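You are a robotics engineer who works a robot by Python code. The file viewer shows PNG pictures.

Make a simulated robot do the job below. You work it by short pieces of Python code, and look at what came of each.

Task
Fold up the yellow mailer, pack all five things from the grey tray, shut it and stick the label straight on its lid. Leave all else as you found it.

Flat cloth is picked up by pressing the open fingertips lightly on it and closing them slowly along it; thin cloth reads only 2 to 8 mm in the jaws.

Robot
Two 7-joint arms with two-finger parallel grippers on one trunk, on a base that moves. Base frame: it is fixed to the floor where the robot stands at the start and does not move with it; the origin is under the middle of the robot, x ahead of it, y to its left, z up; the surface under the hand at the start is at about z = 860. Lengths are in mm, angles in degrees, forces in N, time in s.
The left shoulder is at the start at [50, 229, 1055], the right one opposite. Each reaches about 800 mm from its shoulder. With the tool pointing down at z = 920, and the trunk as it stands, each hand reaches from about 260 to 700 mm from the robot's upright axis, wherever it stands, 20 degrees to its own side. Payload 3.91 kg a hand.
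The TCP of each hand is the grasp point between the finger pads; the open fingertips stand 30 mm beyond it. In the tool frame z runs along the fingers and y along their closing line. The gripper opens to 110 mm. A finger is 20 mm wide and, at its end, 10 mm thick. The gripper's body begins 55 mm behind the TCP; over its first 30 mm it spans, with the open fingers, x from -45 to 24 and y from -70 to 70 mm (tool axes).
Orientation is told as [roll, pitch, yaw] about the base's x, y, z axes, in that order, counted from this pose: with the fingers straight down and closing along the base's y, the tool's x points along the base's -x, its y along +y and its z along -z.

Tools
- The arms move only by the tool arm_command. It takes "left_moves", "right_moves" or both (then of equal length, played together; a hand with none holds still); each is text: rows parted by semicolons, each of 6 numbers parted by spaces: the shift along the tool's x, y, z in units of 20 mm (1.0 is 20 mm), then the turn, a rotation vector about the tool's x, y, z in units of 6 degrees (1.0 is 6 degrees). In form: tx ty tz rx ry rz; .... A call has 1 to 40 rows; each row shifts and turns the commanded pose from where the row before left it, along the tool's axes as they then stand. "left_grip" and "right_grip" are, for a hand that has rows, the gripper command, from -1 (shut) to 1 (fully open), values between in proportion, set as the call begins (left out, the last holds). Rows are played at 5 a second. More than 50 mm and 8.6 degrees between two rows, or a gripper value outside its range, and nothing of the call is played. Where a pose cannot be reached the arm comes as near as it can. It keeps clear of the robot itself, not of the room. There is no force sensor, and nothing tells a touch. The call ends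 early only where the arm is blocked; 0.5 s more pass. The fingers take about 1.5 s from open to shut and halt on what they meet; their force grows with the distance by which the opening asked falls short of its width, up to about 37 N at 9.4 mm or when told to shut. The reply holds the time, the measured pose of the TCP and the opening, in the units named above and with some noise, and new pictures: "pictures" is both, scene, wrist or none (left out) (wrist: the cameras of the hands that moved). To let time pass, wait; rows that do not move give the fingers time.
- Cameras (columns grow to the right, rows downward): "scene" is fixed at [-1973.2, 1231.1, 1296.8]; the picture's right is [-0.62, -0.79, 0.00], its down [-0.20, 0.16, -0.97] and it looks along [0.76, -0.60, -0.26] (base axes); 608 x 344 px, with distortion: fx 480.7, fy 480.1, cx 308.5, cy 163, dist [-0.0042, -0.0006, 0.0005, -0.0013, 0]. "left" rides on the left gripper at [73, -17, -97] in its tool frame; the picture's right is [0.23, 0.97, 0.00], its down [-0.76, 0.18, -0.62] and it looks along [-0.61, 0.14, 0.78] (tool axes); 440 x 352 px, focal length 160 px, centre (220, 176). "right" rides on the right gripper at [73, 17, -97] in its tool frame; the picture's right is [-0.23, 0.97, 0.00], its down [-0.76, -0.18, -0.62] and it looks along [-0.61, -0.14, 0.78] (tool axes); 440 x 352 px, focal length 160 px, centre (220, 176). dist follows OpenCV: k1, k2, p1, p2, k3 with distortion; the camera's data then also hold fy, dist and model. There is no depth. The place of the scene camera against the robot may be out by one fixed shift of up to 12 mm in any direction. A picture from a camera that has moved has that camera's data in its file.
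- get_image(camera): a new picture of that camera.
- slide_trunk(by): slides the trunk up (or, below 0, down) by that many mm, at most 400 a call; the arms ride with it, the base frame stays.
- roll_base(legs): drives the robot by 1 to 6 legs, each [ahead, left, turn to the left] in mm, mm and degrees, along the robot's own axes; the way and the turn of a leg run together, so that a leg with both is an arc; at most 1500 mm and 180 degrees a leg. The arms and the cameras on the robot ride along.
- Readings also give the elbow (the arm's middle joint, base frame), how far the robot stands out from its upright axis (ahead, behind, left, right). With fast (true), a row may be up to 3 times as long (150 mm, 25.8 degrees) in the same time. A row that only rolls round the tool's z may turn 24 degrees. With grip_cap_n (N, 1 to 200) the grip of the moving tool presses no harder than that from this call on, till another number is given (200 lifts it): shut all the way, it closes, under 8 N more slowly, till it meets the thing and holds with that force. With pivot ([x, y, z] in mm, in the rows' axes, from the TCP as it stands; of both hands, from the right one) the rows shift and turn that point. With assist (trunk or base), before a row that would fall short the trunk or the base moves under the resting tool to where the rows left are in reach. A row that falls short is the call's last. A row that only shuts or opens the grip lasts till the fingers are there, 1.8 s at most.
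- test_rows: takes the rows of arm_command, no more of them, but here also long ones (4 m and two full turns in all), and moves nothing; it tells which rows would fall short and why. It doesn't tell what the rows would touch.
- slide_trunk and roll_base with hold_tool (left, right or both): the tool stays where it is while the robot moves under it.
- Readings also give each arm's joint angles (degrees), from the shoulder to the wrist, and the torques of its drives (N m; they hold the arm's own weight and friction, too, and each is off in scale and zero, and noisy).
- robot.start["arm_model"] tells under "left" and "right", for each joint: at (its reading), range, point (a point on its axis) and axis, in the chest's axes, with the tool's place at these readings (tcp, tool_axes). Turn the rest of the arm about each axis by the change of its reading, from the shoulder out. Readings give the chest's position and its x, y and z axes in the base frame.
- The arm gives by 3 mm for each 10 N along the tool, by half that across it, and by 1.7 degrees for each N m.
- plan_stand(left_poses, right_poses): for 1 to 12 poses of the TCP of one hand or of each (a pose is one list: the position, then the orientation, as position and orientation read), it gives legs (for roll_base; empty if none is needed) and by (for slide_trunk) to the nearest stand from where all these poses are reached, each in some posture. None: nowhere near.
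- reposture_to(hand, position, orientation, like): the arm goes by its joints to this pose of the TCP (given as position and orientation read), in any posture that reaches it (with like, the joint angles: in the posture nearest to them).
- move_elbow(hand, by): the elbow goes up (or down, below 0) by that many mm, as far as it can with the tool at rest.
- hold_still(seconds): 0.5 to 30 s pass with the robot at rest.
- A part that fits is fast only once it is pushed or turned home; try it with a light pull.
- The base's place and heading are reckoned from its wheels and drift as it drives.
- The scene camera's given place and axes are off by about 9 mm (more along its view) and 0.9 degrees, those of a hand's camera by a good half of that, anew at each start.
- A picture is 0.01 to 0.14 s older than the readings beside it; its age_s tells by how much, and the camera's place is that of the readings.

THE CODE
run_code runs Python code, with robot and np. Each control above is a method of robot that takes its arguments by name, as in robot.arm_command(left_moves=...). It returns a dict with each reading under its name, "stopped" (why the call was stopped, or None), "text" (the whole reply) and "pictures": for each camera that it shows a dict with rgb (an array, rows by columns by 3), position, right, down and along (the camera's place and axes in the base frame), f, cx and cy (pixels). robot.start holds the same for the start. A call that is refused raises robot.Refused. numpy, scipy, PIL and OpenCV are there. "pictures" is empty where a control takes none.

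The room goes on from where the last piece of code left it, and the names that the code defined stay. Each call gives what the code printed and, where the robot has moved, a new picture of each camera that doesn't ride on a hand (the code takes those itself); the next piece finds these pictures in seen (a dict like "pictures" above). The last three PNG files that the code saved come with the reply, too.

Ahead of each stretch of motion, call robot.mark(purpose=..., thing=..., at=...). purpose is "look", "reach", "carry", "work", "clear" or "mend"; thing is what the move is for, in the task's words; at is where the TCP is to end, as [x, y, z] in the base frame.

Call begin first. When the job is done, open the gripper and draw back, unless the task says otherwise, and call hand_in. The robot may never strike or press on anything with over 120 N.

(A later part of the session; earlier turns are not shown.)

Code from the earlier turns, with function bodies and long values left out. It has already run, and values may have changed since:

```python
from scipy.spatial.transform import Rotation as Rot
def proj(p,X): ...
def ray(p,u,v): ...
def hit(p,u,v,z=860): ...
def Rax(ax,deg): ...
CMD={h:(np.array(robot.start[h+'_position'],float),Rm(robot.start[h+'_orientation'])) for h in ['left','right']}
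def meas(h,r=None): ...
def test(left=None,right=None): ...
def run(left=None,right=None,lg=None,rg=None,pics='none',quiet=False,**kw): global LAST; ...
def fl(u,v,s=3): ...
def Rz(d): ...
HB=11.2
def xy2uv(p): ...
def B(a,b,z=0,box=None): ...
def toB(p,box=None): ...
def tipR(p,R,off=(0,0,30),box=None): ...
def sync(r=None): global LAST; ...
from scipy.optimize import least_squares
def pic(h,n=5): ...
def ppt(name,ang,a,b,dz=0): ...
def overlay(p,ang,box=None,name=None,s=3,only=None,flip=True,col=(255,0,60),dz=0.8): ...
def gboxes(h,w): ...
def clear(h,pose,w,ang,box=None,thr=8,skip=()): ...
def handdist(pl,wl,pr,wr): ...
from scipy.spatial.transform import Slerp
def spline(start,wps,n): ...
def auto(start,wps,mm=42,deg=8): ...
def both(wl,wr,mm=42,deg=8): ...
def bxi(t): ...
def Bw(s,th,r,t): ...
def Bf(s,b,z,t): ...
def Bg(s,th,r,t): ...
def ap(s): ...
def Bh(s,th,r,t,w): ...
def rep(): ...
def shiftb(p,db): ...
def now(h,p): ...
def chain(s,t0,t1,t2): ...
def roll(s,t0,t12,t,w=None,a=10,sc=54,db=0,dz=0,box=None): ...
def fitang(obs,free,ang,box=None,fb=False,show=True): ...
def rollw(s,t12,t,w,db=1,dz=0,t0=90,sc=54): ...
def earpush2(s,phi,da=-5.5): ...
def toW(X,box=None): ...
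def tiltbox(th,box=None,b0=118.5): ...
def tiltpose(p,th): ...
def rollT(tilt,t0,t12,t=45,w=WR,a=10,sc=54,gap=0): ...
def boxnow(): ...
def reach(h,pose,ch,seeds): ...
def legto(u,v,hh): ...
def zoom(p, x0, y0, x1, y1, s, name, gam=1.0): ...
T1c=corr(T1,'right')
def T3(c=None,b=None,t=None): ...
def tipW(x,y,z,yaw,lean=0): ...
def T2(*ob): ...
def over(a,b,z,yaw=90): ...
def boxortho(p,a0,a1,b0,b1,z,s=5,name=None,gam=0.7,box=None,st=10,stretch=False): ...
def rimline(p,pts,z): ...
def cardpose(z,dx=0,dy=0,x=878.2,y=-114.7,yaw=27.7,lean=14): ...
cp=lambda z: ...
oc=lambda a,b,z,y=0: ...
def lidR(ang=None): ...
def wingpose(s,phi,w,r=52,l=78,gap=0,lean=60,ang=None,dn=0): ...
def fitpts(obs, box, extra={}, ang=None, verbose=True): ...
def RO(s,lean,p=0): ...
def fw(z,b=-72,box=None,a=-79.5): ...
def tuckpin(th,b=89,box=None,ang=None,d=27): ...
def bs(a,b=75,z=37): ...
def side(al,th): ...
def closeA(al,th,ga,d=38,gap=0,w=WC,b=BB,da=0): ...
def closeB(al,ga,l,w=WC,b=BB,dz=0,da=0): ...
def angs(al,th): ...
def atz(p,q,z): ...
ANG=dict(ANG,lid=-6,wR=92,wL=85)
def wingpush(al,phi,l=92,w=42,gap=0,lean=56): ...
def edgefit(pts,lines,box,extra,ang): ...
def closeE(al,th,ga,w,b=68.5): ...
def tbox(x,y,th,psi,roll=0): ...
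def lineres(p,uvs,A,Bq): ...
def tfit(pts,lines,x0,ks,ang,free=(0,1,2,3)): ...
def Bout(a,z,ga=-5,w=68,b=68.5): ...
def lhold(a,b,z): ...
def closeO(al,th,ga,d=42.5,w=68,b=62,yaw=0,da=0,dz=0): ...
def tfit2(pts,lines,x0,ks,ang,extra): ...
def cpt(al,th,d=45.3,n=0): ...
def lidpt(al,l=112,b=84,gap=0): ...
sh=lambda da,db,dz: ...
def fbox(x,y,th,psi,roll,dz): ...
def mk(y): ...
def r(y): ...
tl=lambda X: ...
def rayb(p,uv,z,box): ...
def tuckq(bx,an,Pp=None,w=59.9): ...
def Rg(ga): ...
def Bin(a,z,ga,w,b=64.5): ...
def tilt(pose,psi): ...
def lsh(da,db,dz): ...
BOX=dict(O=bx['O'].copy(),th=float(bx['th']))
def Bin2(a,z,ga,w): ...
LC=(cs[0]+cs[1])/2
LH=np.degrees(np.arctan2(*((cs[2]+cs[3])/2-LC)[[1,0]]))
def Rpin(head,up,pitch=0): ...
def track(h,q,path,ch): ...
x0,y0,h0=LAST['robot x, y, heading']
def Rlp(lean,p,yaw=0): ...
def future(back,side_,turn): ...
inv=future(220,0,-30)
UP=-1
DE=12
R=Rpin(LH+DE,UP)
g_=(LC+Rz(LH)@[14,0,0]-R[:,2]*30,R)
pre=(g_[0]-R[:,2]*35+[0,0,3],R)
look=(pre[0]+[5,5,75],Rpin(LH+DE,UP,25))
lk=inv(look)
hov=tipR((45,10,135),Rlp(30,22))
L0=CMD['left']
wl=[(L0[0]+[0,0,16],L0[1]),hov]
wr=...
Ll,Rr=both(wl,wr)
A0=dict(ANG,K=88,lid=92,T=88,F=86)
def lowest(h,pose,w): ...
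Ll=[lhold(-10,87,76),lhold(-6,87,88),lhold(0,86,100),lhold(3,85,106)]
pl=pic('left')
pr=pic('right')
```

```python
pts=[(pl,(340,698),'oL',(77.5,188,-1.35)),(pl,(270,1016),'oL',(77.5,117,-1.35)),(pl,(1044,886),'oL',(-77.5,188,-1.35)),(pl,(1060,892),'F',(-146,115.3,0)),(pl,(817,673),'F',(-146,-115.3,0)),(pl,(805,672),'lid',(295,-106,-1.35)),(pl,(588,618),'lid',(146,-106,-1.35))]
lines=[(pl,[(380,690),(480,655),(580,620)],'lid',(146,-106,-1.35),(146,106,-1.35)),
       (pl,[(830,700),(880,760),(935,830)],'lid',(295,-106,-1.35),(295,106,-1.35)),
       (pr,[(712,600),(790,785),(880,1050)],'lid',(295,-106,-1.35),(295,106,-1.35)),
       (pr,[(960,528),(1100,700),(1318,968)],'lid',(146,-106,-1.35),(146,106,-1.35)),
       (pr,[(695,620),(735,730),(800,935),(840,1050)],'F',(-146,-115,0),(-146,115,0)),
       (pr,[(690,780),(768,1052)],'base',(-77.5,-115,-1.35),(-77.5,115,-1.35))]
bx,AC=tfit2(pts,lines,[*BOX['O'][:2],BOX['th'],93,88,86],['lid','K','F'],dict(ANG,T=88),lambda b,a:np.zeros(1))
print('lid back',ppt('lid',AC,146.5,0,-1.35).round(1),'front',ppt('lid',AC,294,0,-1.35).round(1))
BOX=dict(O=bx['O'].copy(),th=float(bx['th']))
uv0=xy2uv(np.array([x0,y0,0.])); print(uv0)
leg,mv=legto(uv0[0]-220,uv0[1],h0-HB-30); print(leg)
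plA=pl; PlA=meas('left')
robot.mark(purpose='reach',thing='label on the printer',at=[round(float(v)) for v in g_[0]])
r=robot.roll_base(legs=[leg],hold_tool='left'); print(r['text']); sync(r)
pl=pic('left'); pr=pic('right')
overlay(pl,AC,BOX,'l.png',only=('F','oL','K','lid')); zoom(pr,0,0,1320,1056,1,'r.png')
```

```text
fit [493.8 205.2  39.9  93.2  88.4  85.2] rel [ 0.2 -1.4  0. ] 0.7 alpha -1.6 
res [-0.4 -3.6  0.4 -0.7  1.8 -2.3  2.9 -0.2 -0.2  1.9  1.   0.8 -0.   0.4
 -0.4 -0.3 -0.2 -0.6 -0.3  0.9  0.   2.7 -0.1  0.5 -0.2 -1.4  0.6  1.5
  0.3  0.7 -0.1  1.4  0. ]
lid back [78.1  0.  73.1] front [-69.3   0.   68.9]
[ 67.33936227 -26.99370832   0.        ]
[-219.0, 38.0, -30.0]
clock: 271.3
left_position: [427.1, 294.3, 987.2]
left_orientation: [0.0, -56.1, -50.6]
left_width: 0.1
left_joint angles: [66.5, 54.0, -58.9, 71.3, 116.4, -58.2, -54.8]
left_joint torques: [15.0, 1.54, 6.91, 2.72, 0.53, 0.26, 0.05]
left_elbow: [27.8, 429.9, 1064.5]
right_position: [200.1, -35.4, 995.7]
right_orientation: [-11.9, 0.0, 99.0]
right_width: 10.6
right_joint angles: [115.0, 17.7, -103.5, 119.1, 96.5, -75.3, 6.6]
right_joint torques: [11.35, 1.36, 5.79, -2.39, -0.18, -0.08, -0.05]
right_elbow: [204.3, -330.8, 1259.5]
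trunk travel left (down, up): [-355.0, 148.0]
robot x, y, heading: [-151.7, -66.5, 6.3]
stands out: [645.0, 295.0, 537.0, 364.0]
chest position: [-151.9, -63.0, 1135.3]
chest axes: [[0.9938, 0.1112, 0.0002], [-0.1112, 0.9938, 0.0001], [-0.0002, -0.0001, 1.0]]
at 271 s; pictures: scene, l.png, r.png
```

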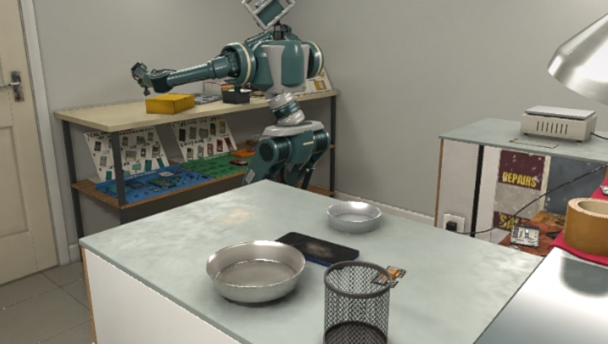

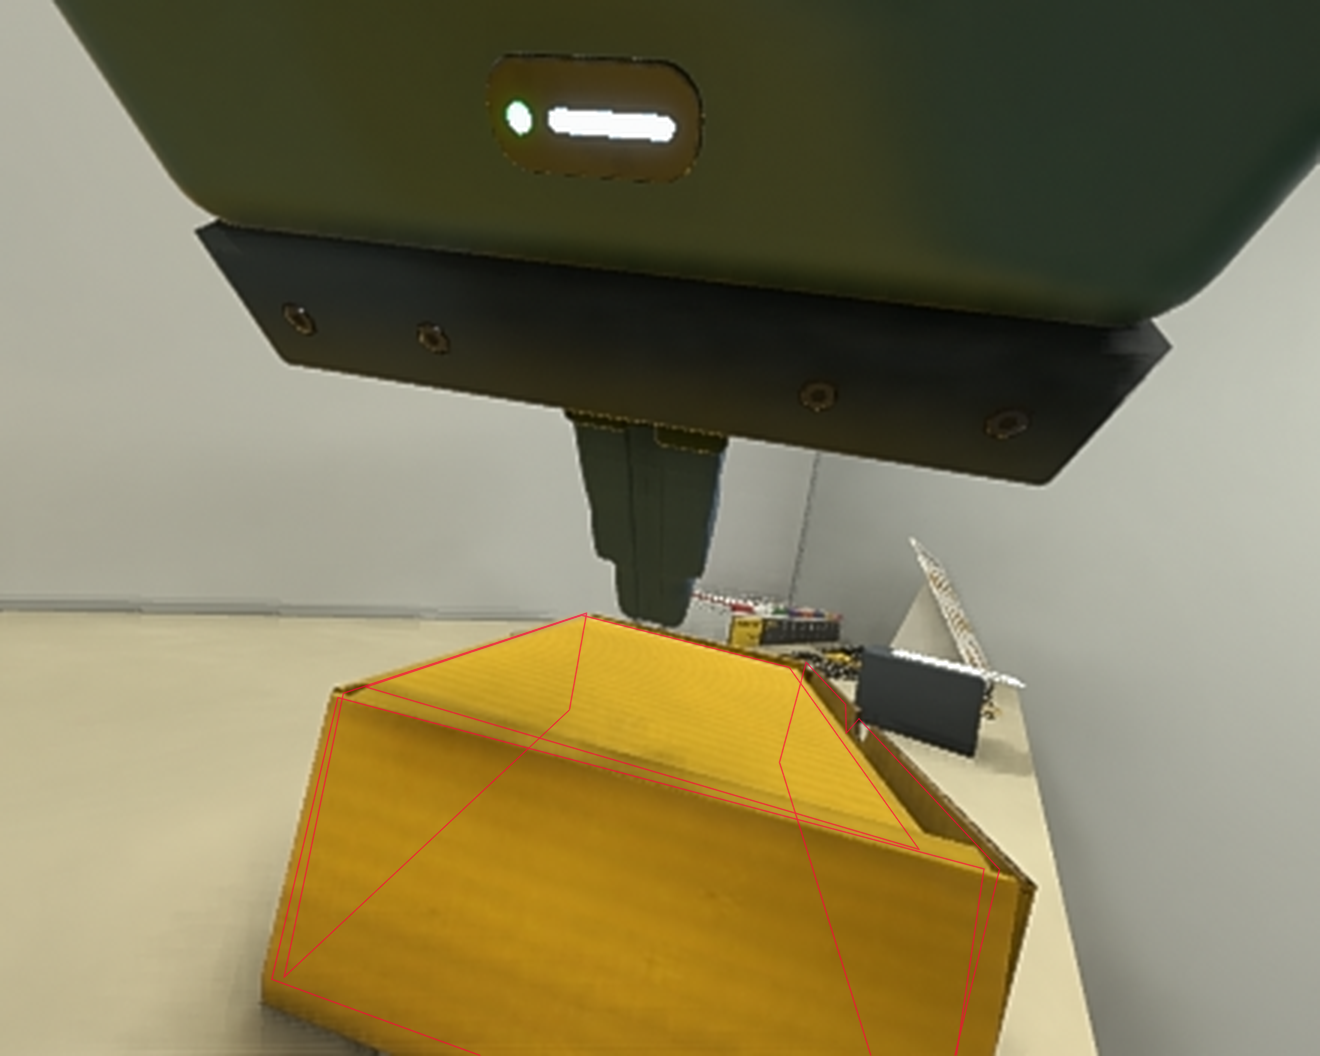

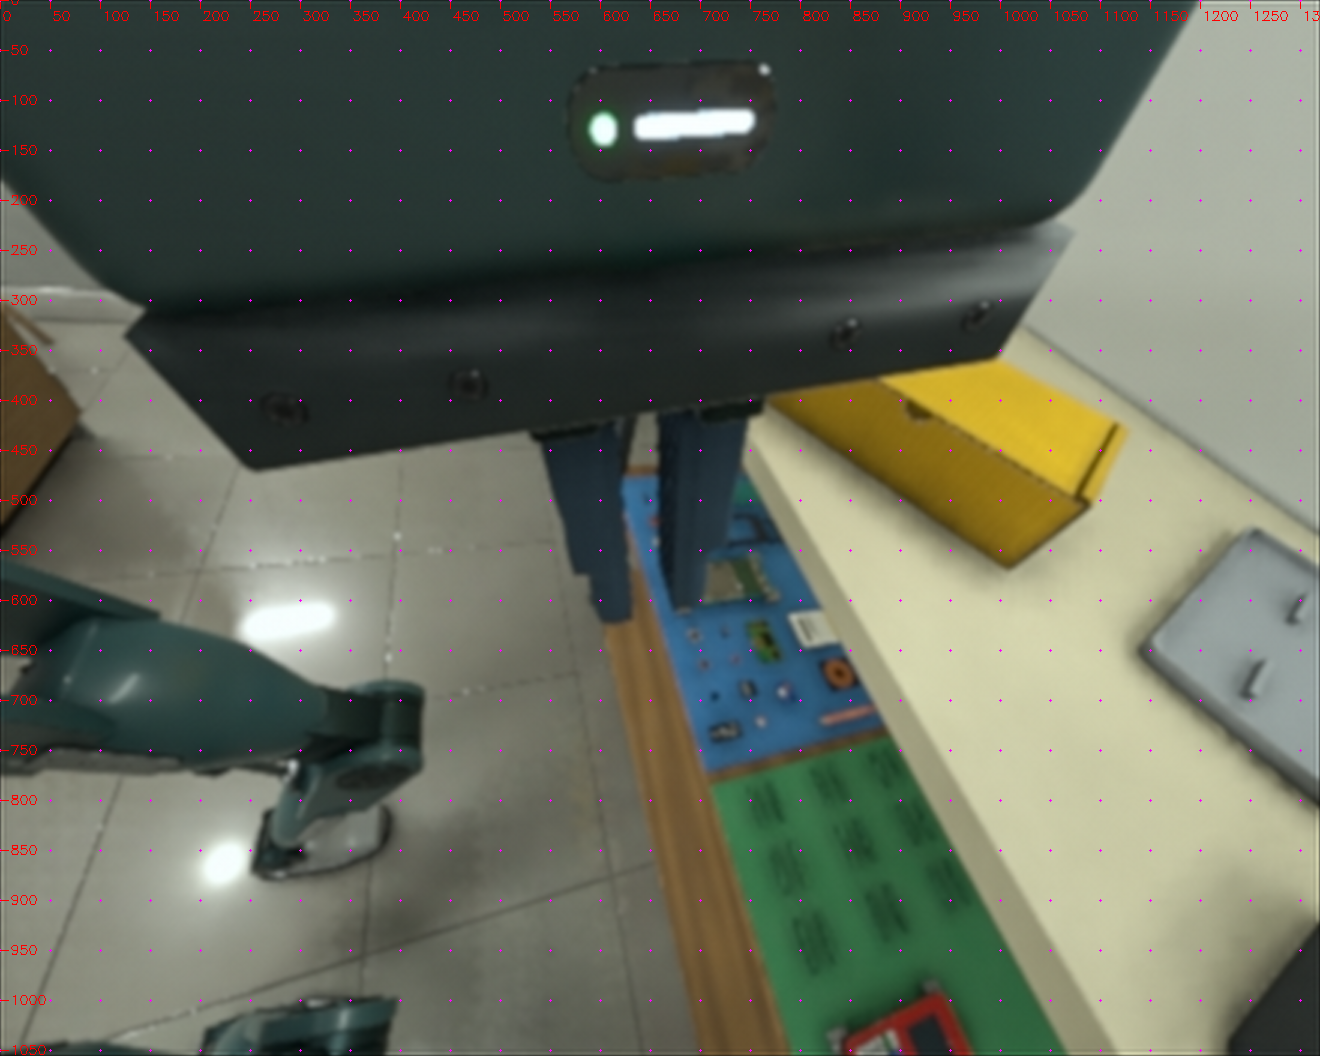

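```python
hov=tipR((45,15,135),Rlp(30,22))
Rr=auto(CMD['right'],[look]); Ll=spline(CMD['left'],[hov],min(len(Rr),len(auto(CMD['left'],[hov]))+2))
print(len(Rr),len(Ll),[round(lowest('right',p,40)) for p in Rr],[clear('left',q,0,AC,thr=12) for q in Ll])
t=test(Ll,Rr)
if 'every row' in t['text']:
    robot.mark(purpose='reach',thing='label on the printer',at=[round(float(v)) for v in g_[0]])
    run(Ll,Rr,rg=36)
    pl=pic('left',8); pr=pic('right',8)
    overlay(pl,AC,BOX,'l.png',only=('F','oL','K','lid')); zoom(pr,0,0,1320,1056,1,'r.png')
```

```text
9 8 [959, 958, 957, 957, 958, 959, 961, 963, 964] [[], [], [], [], [], [], [], []]
every row is in reach
left t=273.6 [ 500.9  249.3 1019.3] [24.7, -27.6, -62.3] w 0.1 err [-0.7 -1.5  0.2] [-0.1  0.3 -0.2] q [86, 37, -75, 66, 80, -64, -35]
right t=273.6 [ 403.3 -261.7 1005. ] [-64.8, -0.2, 118.9] w 36.2 err [ 0.4 -1.4  1. ] [0.1 0.3 0.3] q [105, 74, -117, 120, 29, -25, -24]
at 274 s; pictures: scene, l.png, r.png
```

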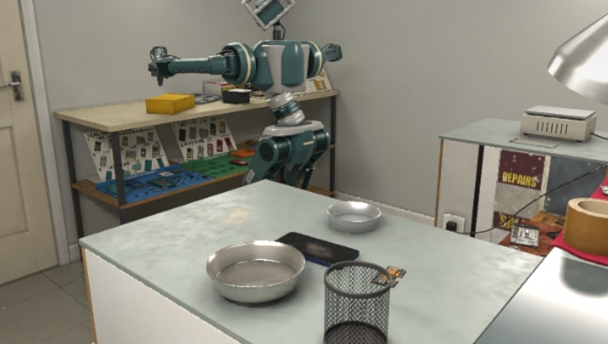

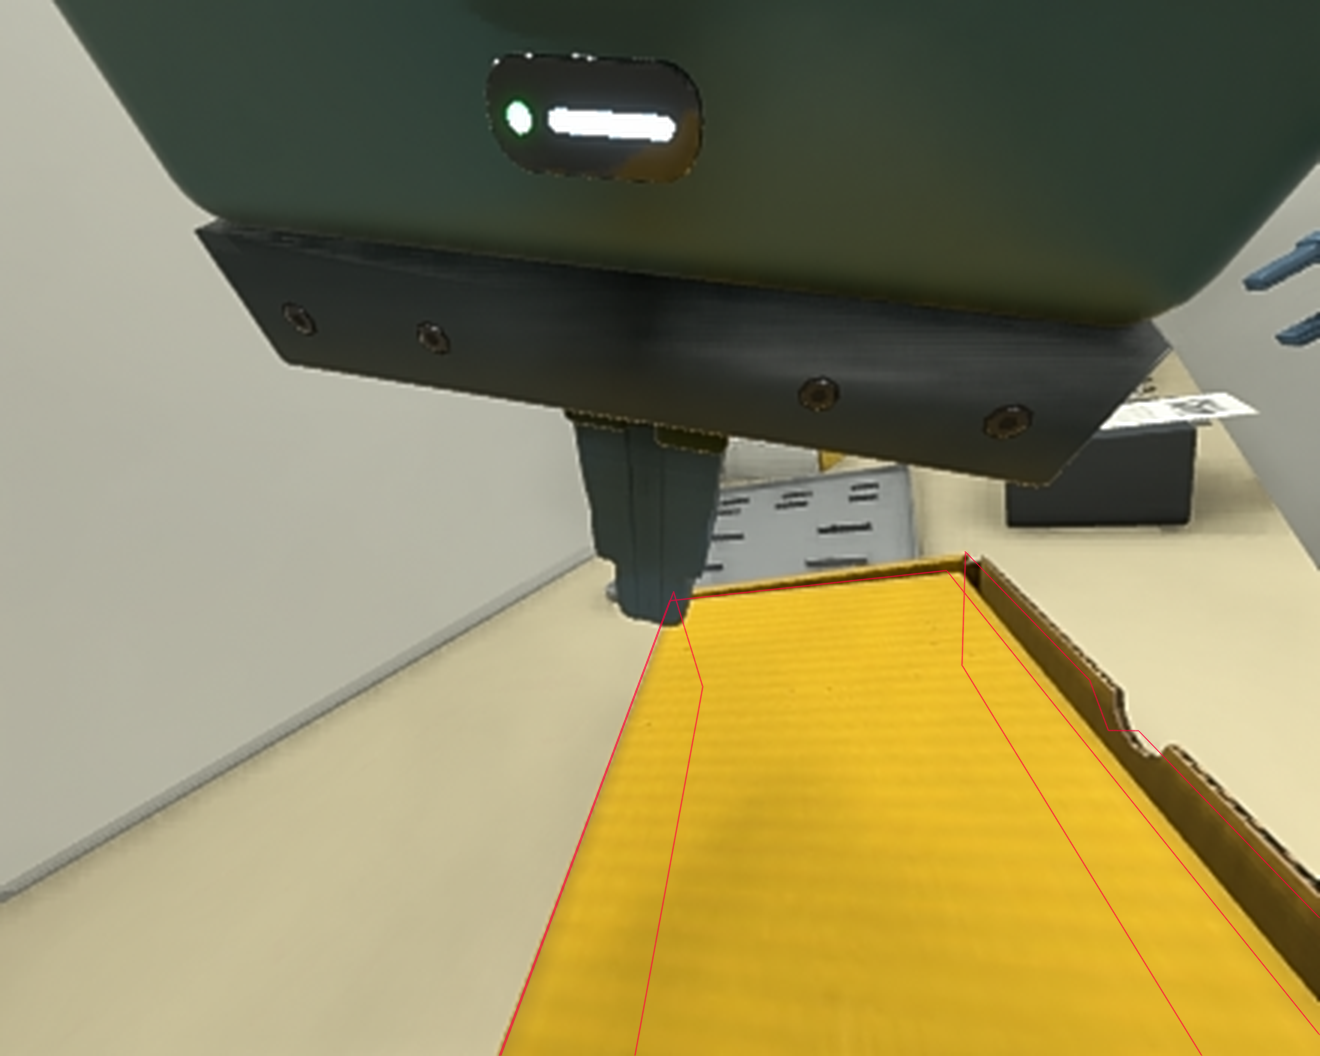

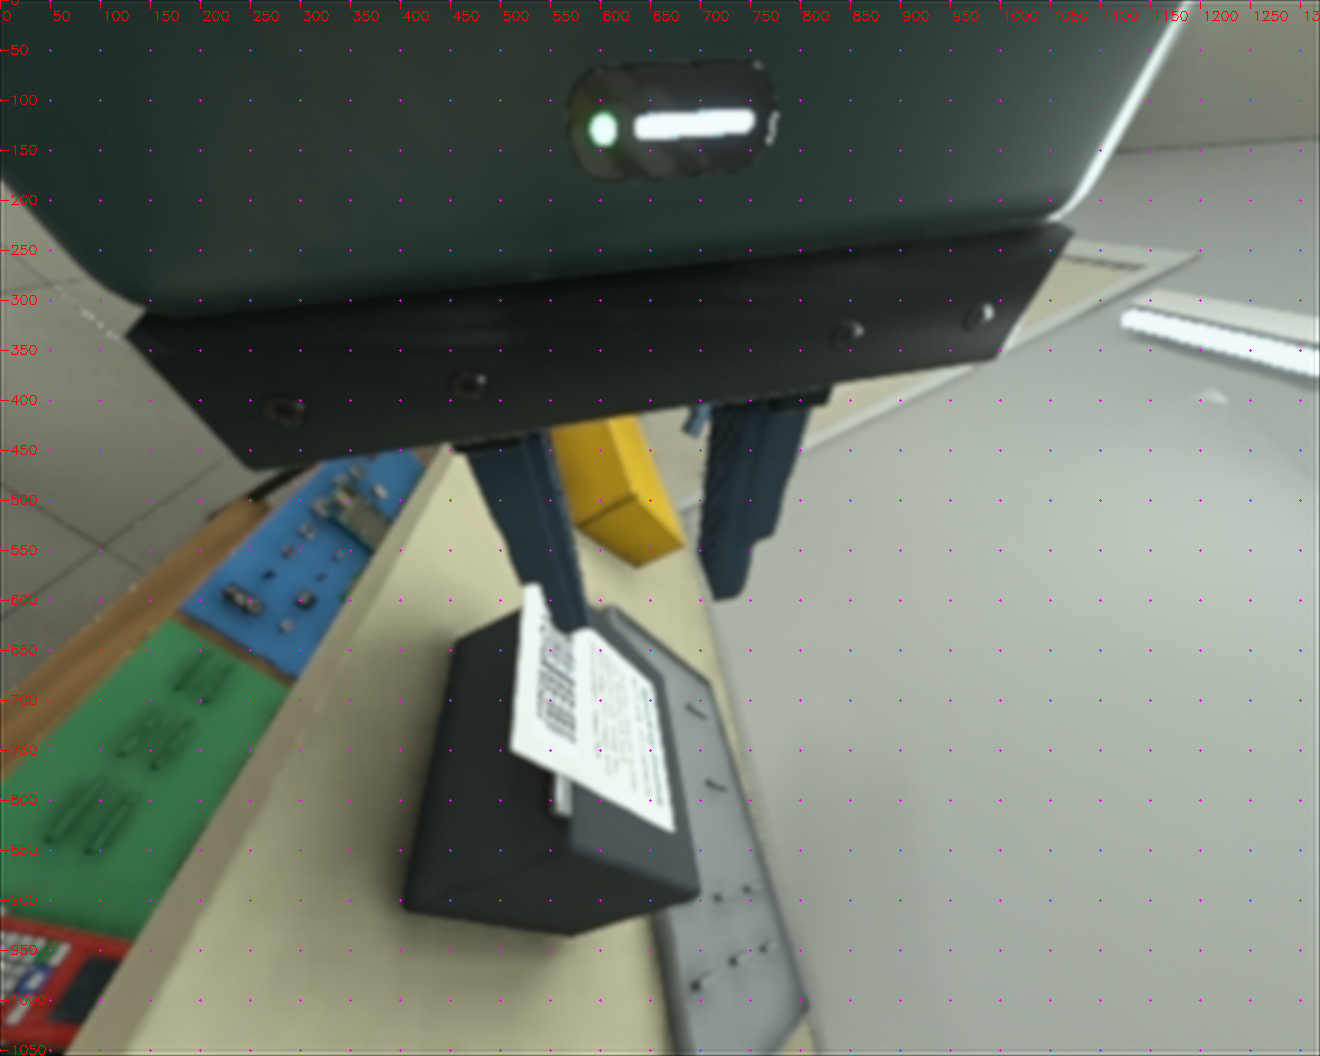

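```python
zoom(pr,470,560,730,880,3.6,'r.png',1.0); zoom(pl,1080,360,1290,460,5.5,'l.png',1.0)
zoom(pl,480,520,1320,1056,1.5,'l2.png',0.9)
```

```text
at 274 s; pictures: r.png, l.png, l2.png
```

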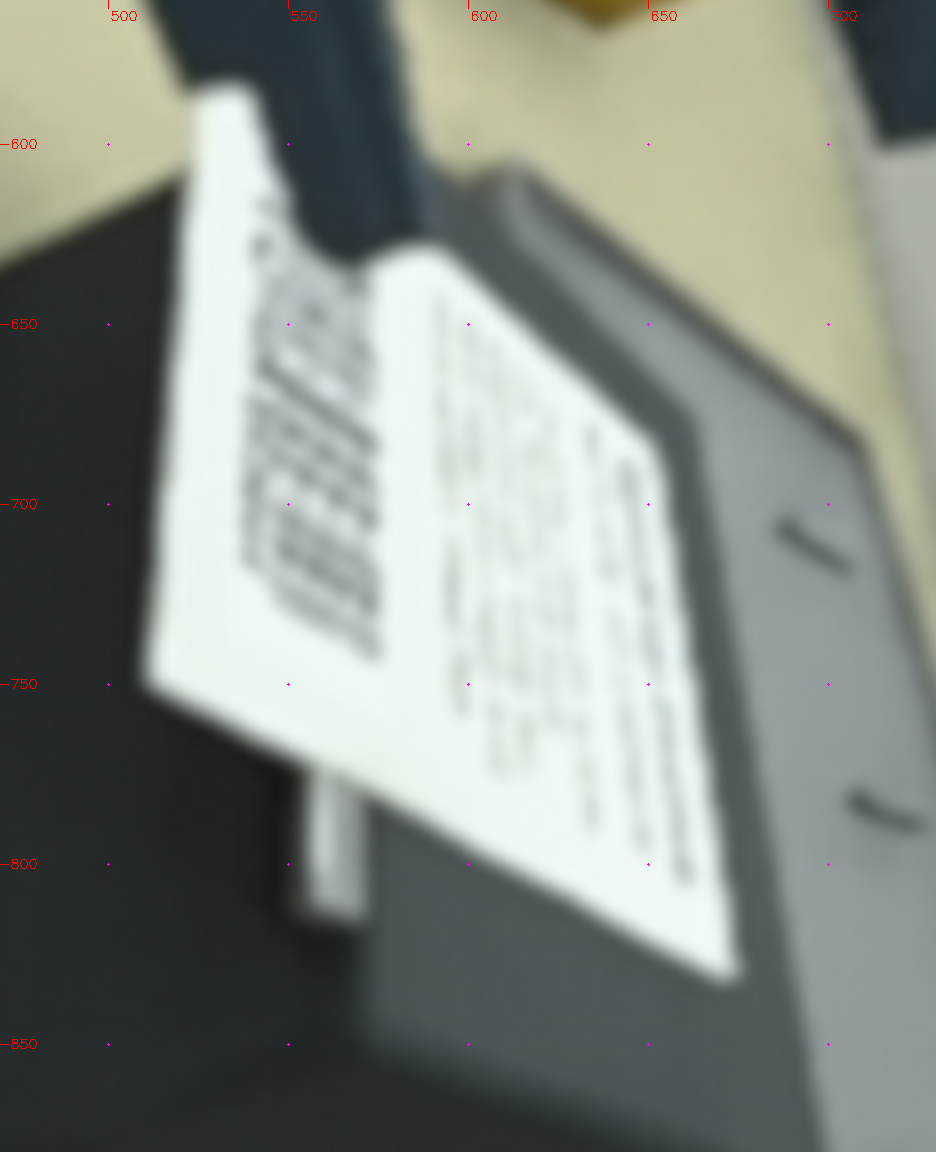

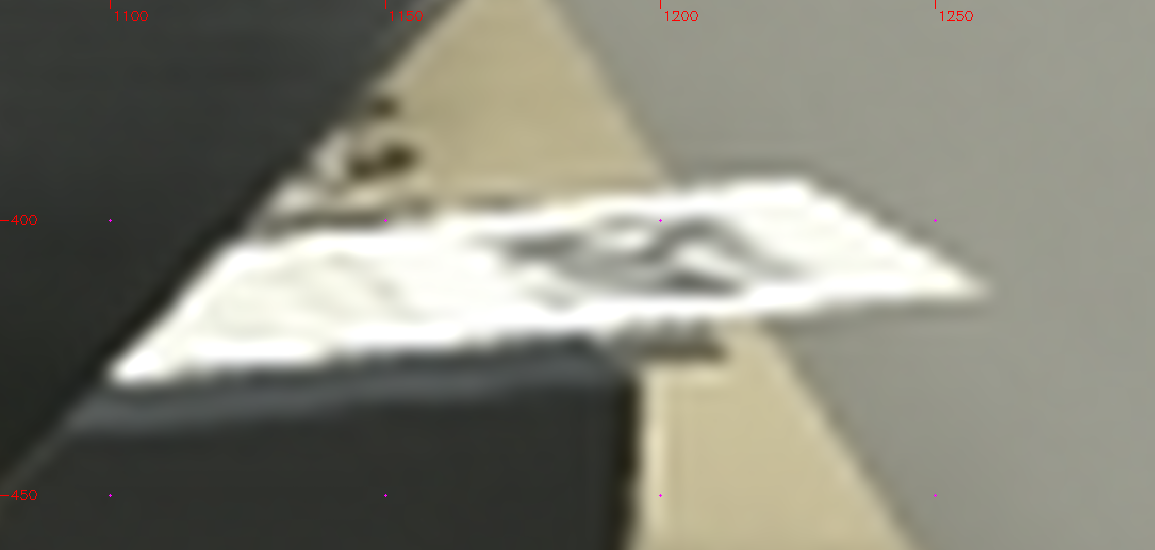

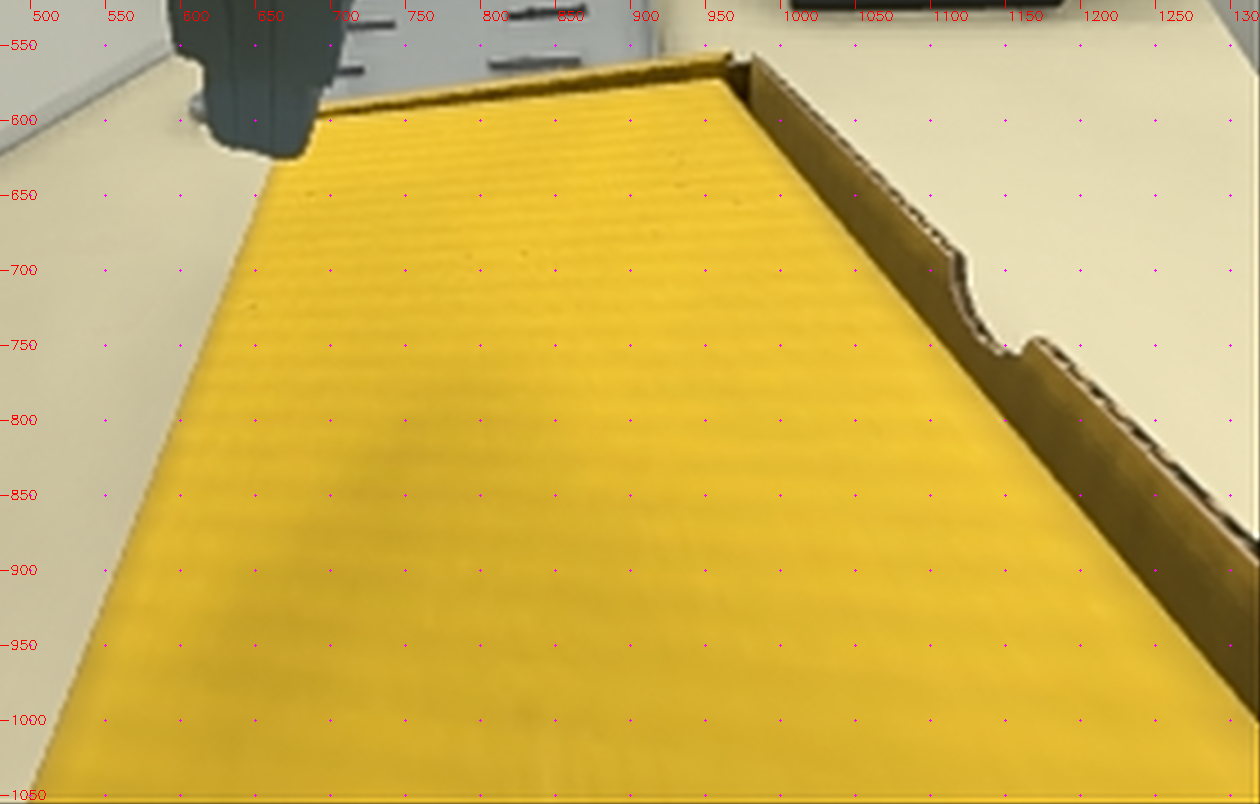

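```python
def lab(x):
    c=np.array(x[:3]); R=Rz(x[3]); W,L=x[4:6]
    return {k:c+R@np.array(v) for k,v in dict(nl=(0,W/2,0),nr=(0,-W/2,0),fl=(L,W/2,0),fr=(L,-W/2,0)).items()}
def rl(x):
    c=lab(x); o=[proj(p,c[k])[0]-fl(*uv) for p,k,uv in ((pr,'nr',(509.5,751)),(pr,'fr',(676,833)),(pr,'fl',(653,686)),(pl,'nl',(1260,413)),(pl,'nr',(1226,392)))]
    o+=[lineres(pr,[(524,600),(517,675)],c['nl'],c['nr']),lineres(pr,[(595,633),(620,656)],c['nl'],c['fl']),lineres(pl,[(1105,429),(1180,421)],c['nl'],c['fl']),lineres(pl,[(1130,404),(1200,394.5)],c['nr'],c['fr'])]
    c2=lab([x[6],x[7],x[2],x[8],x[4],x[5]])
    o+=[(proj(T1c,c2[k])[0]-fl(*uv))*0.7 for k,uv in (('nl',(1091,928)),('nr',(1155,807)),('fr',(912,674)),('fl',(832,737)))]
    return np.concatenate(o)
s=least_squares(rl,[*LC,LH,78,117,*LC[:2],LH]); LX=s.x; print(LX.round(1),s.fun.round(1))
R_=Rz(LX[3])
for uv in ((554,775),(554,815),(572,815),(570,848)): print(uv,(R_.T@(hit(pr,*fl(*uv),LX[2]-1)-LX[:3])).round(1))
print('printer foot',(R_.T@(hit(pr,*fl(403,908),860)-LX[:3])).round(1),(R_.T@(hit(pr,*fl(455,640),860)-LX[:3])).round(1))
pts=[(pl,(982,558),'F',(-146,-115.3,0)),(pl,(960,573),'lid',(295,-106,-1.35)),(pl,(1119,691),'F',(-146,-11,0)),(pl,(1172,746),'F',(-146,11,0)),(pl,(967,555),'oR',(-77.5,-188,-1.35))]
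lines=[(pl,[(660,632),(597,800),(500,1052)],'lid',(146,-106,-1.35),(146,106,-1.35)),
       (pl,[(1000,621),(1150,802),(1318,1003)],'lid',(295,-106,-1.35),(295,106,-1.35)),
       (pl,[(700,598),(850,583)],'lid',(146,-106,-1.35),(295,-106,-1.35)),
       (pl,[(1050,625),(1250,818),(1318,882)],'F',(-146,-115,0),(-146,115,0))]
bx,AC2=tfit2(pts,lines,[*BOX['O'][:2],BOX['th'],93,88,86],['lid','K','F'],AC,lambda b,a:np.array([a['K']-88.4,a['lid']+a['K']-181.6,a['F']-85.2]))
```

```text
[ 438.2 -229.5  931.7   17.3   78.7  117.   439.7 -234.2   17.1] [-0.4  0.6  1.2 -0.5  0.9  0.2 -0.1  0.5  1.   0.4 -0.1  0.1 -0.5 -0.4
 -0.1 -0.2 -0.4 -0.3  0.1 -0.2 -1.   0.4  0.6  0.4  0.6  0.3]
(554, 775) [ 24.5 -39.6  -1. ]
(554, 815) [ 24.9 -52.3  -1. ]
(572, 815) [ 35.4 -49.8  -1. ]
(570, 848) [ 34.  -60.1  -1. ]
printer foot [ 33.6 -60.3 -71.7] [ 31.6  55.5 -71.7]
fit [488.1 207.1  39.6  94.4  87.8  84.6] rel [-3.1  5.1  0. ] -0.3 alpha -2.2 
res [ 0.2  1.1  0.3  0.1 -0.   0.  -0.9  0.1  0.1  1.1 -0.1 -0.2  0.4 -0.1
  0.2  0.1  0.  -0.1  0.6 -0.5 -1.2 -0.6  0.6 -0.6]
at 274 s; pictures: none, as the robot has not moved
```

```python
BOX=dict(O=bx['O'].copy(),th=float(bx['th'])); AC=AC2
LC=LX[:3].copy(); LH=LX[3]; RL_=Rz(LH)
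R=Rpin(LH+DE,UP); g_=(LC+RL_@[15,0,0]-R[:,2]*30,R); pre=(g_[0]-R[:,2]*28+[0,0,2],R)
mid=(g_[0]-R[:,2]*36+[0,0,22],Rpin(LH+DE,UP,6))
Rr=auto(CMD['right'],[mid,pre],30,6)+[(g_[0]-R[:,2]*14,R),(g_[0]-R[:,2]*4,R),g_]
for p in Rr: print((RL_.T@(p[0]+p[1]@[0,18,30]-LC)).round(1),(RL_.T@(p[0]+p[1]@[0,28,30]-LC)).round(1),round(lowest('right',p,36)),round(max(xy2uv(p[0]+p[1]@np.array([x,70,-55]))[0] for x in (-45,24))))
t=test(None,Rr)
if 'every row' in t['text']:
    run(None,Rr)
    pr=pic('right',8); pl=pic('left',8)
    zoom(pr,450,450,850,900,2.4,'r.png'); zoom(pl,1080,340,1320,480,5,'l.png')
```

```text
[-25.6 -13.3  35.3] [-29.1 -14.   26. ] 949 275
[-25.5 -11.   22.5] [-28.1 -11.5  12.8] 926 277
[-23.5  -9.    8.3] [-25.   -9.3  -1.6] 902 283
[-18.4  -6.9  -7.2] [-18.9  -7.  -17.2] 877 292
[-12.4  -5.8 -16. ] [-12.4  -5.8 -26. ] 864 300
[  1.3  -2.9 -18. ] [  1.3  -2.9 -28. ] 862 314
[ 11.1  -0.8 -18. ] [ 11.1  -0.8 -28. ] 862 323
[ 15.  -0. -18.] [ 15.  -0. -28.] 862 327
every row is in reach
right t=275.4 [ 426.5 -240.5  933.8] [-89.9, 0.0, 119.2] w 36.2 err [ 0.1 -0.8  2.1] [-0.   0.1 -0.1] q [60, 65, -92, 107, -63, -33, 46]
at 275 s; pictures: scene, r.png, l.png
```

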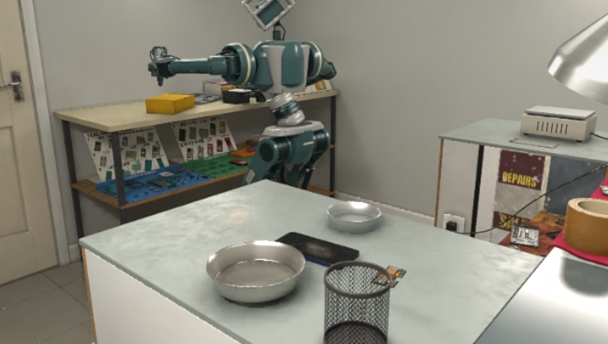

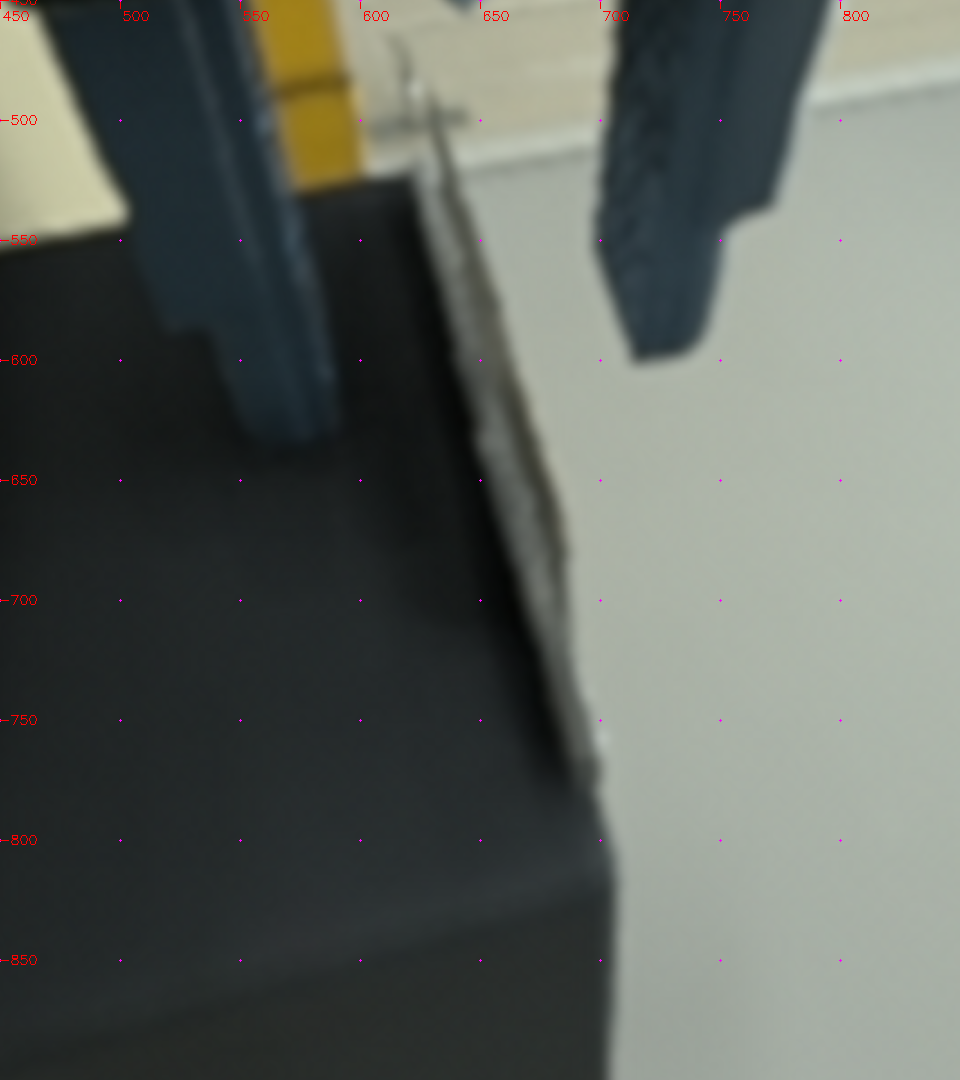

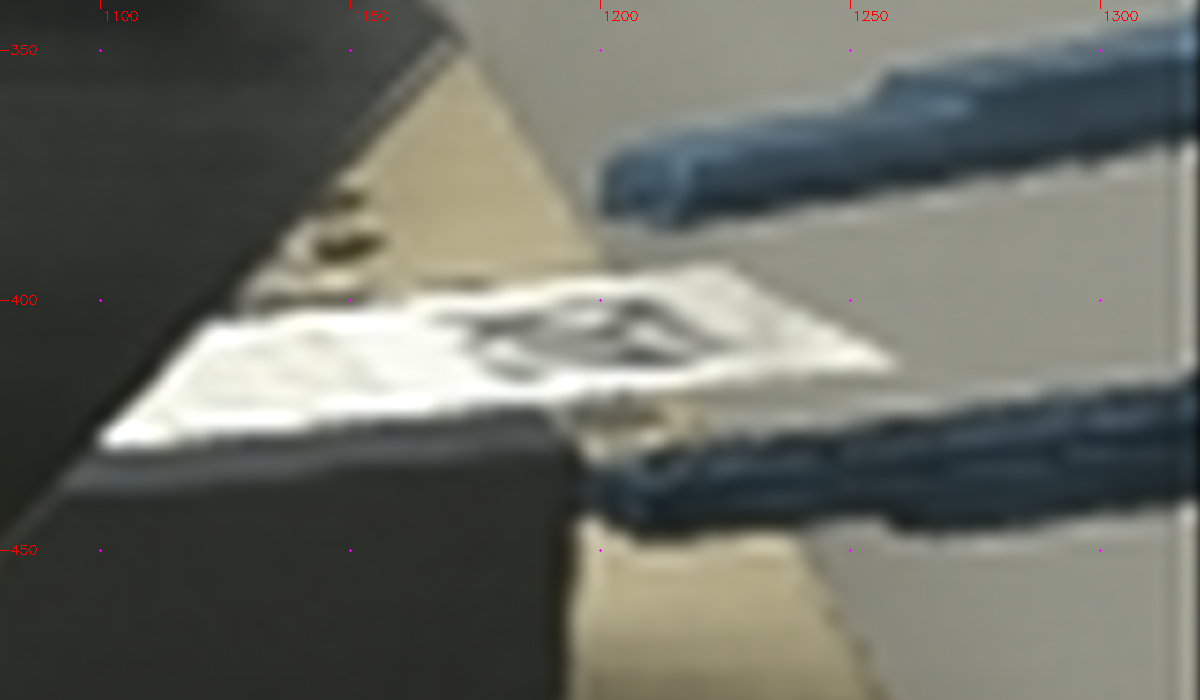

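```python
P=meas('right')
for uv in ((628,495),(645,545),(668,612),(686,668)):
    d=ray(pr,*fl(*uv)); n=RL_[:,0]; t_=((LC-pr['position'])@n)/(d@n); X=pr['position']+t_*d
    print(uv,(RL_.T@(X-LC)).round(1),'tool',(P[1].T@(X-P[0])).round(1))
for o in ([10,18.1,30],[10,-18.1,30]):
    u,v=proj(pr,P[0]+P[1]@np.array(o))[0]; print(o,round((440-u-.5)*3),round((352-v-.5)*3))
print((RL_.T@(P[0]+P[1]@[0,0,30]-LC)).round(1))
```

```text
(628, 495) [ 0.  27.1  2.8] tool [-30.5  -0.8  21.2]
(645, 545) [0.  1.1 3.3] tool [-5.  -1.2 15.8]
(668, 612) [ -0.  -25.1   3.8] tool [20.7 -1.7 10.4]
(686, 668) [ -0.  -41.9   3.8] tool [37.1 -1.8  7. ]
[10, 18.1, 30] 592 627
[10, -18.1, 30] 712 602
[14.9 -0.9  2. ]
at 275 s; pictures: none, as the robot has not moved
```

```python
G=(CMD['right'][0]+[0,0,1.2],CMD['right'][1])
run(None,[G]*4,rg=0)
robot.mark(purpose='carry',thing='label',at=B(-70,-25,95).round().tolist())
Rr=[(G[0]+RL_@np.array(d,float),G[1]) for d in ((-3,0,2),(-10,0,7),(-20,2,16),(-28,8,28))]
run(None,Rr)
pr=pic('right',8); pl=pic('left',8); P=meas('right')
zoom(pr,400,400,900,950,2,'r.png'); zoom(pl,1000,280,1320,540,3.6,'l.png')
```

```text
right t=276.3 [ 426.2 -239.   936.4] [-90.0, 0.1, 119.1] w 0.2 err [-0.2  0.7  3.5] [-0.1 -0.  -0.2] q [60, 65, -92, 107, -63, -33, 46]
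right t=277.5 [ 396.8 -240.8  962.1] [-89.9, 0.2, 119.1] w 0.2 err [-0.4 -0.4  1.2] [-0.2 -0.  -0.2] q [62, 70, -92, 116, -56, -34, 38]
at 278 s; pictures: scene, r.png, l.png
```

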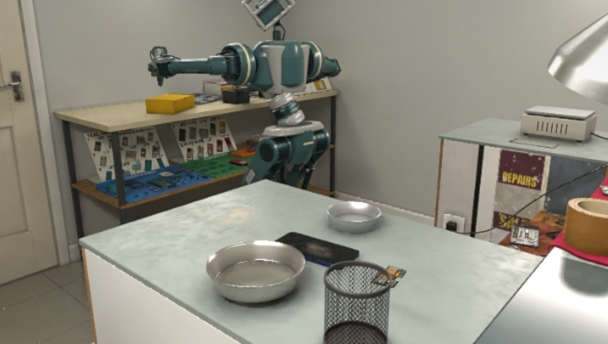

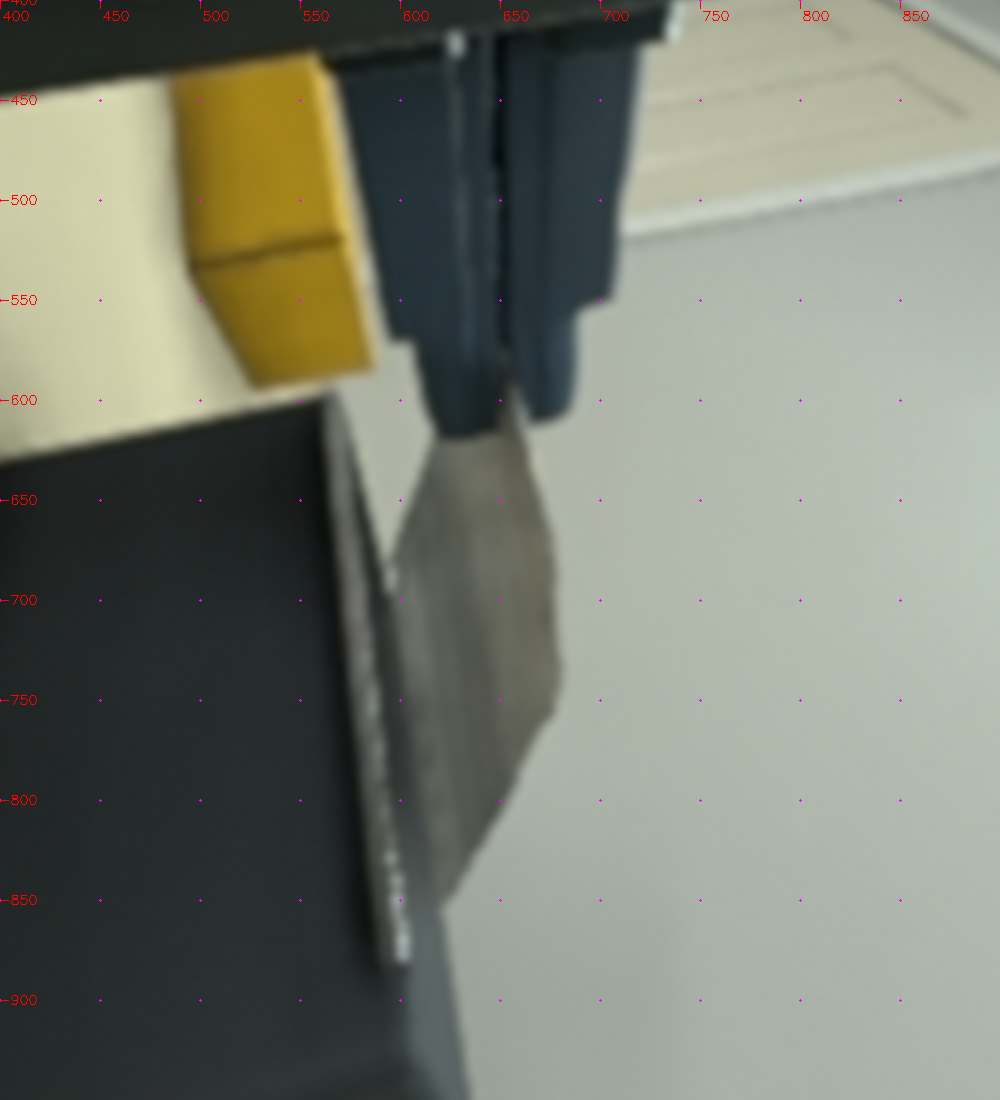

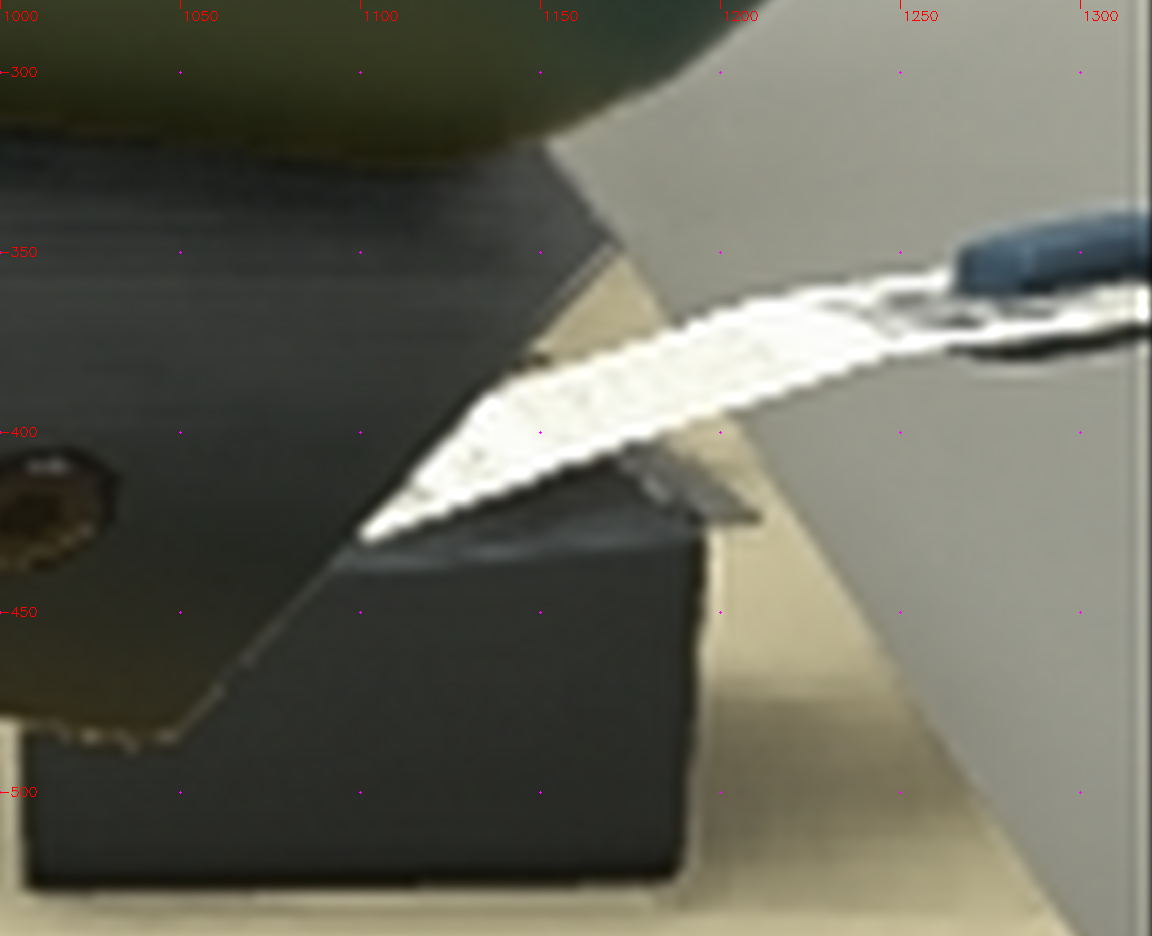

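```python
def rp(tipw,head,pitch=0): 
    R=Rpin(head,UP,pitch); return (np.array(tipw,float)-R[:,2]*30,R)
t0=CMD['right'][0]+CMD['right'][1][:,2]*30; print(t0.round(1),toB(t0).round(1))
w1=rp(t0+[-6,12,42],LH+DE+1); w2=rp(B(-95,-190,165),LH+DE+12)
Rr=auto(CMD['right'],[w1,w2],36,6)
print([ (p[0]+p[1][:,2]*30).round().tolist() for p in Rr])
t=test(None,Rr)
if 'every row' in t['text']:
    run(None,Rr)
    pr=pic('right',8); pl=pic('left',8); P=meas('right')
    zoom(pr,300,400,900,1056,1.7,'r.png'); zoom(pl,0,0,1320,1056,1,'l.png')
```

```text
[ 423.4 -225.7  960.9] [-325.9 -292.1  100.9]
[[420.0, -222.0, 979.0], [418.0, -216.0, 1000.0], [418.0, -208.0, 1006.0], [420.0, -197.0, 1010.0], [423.0, -185.0, 1013.0], [429.0, -170.0, 1016.0], [437.0, -154.0, 1018.0], [446.0, -136.0, 1020.0], [458.0, -115.0, 1022.0], [472.0, -93.0, 1023.0], [487.0, -69.0, 1024.0], [505.0, -43.0, 1025.0], [525.0, -15.0, 1025.0], [536.0, 0.0, 1025.0]]
every row is in reach
right t=280.8 [ 511.2  -22.9 1026.4] [-89.8, 0.1, 131.3] w 0.2 err [-2.4 -3.3  1.4] [-0.2  0.1 -0. ] q [78, 31, -91, 85, -32, -22, 23]
at 281 s; pictures: scene, r.png, l.png
```

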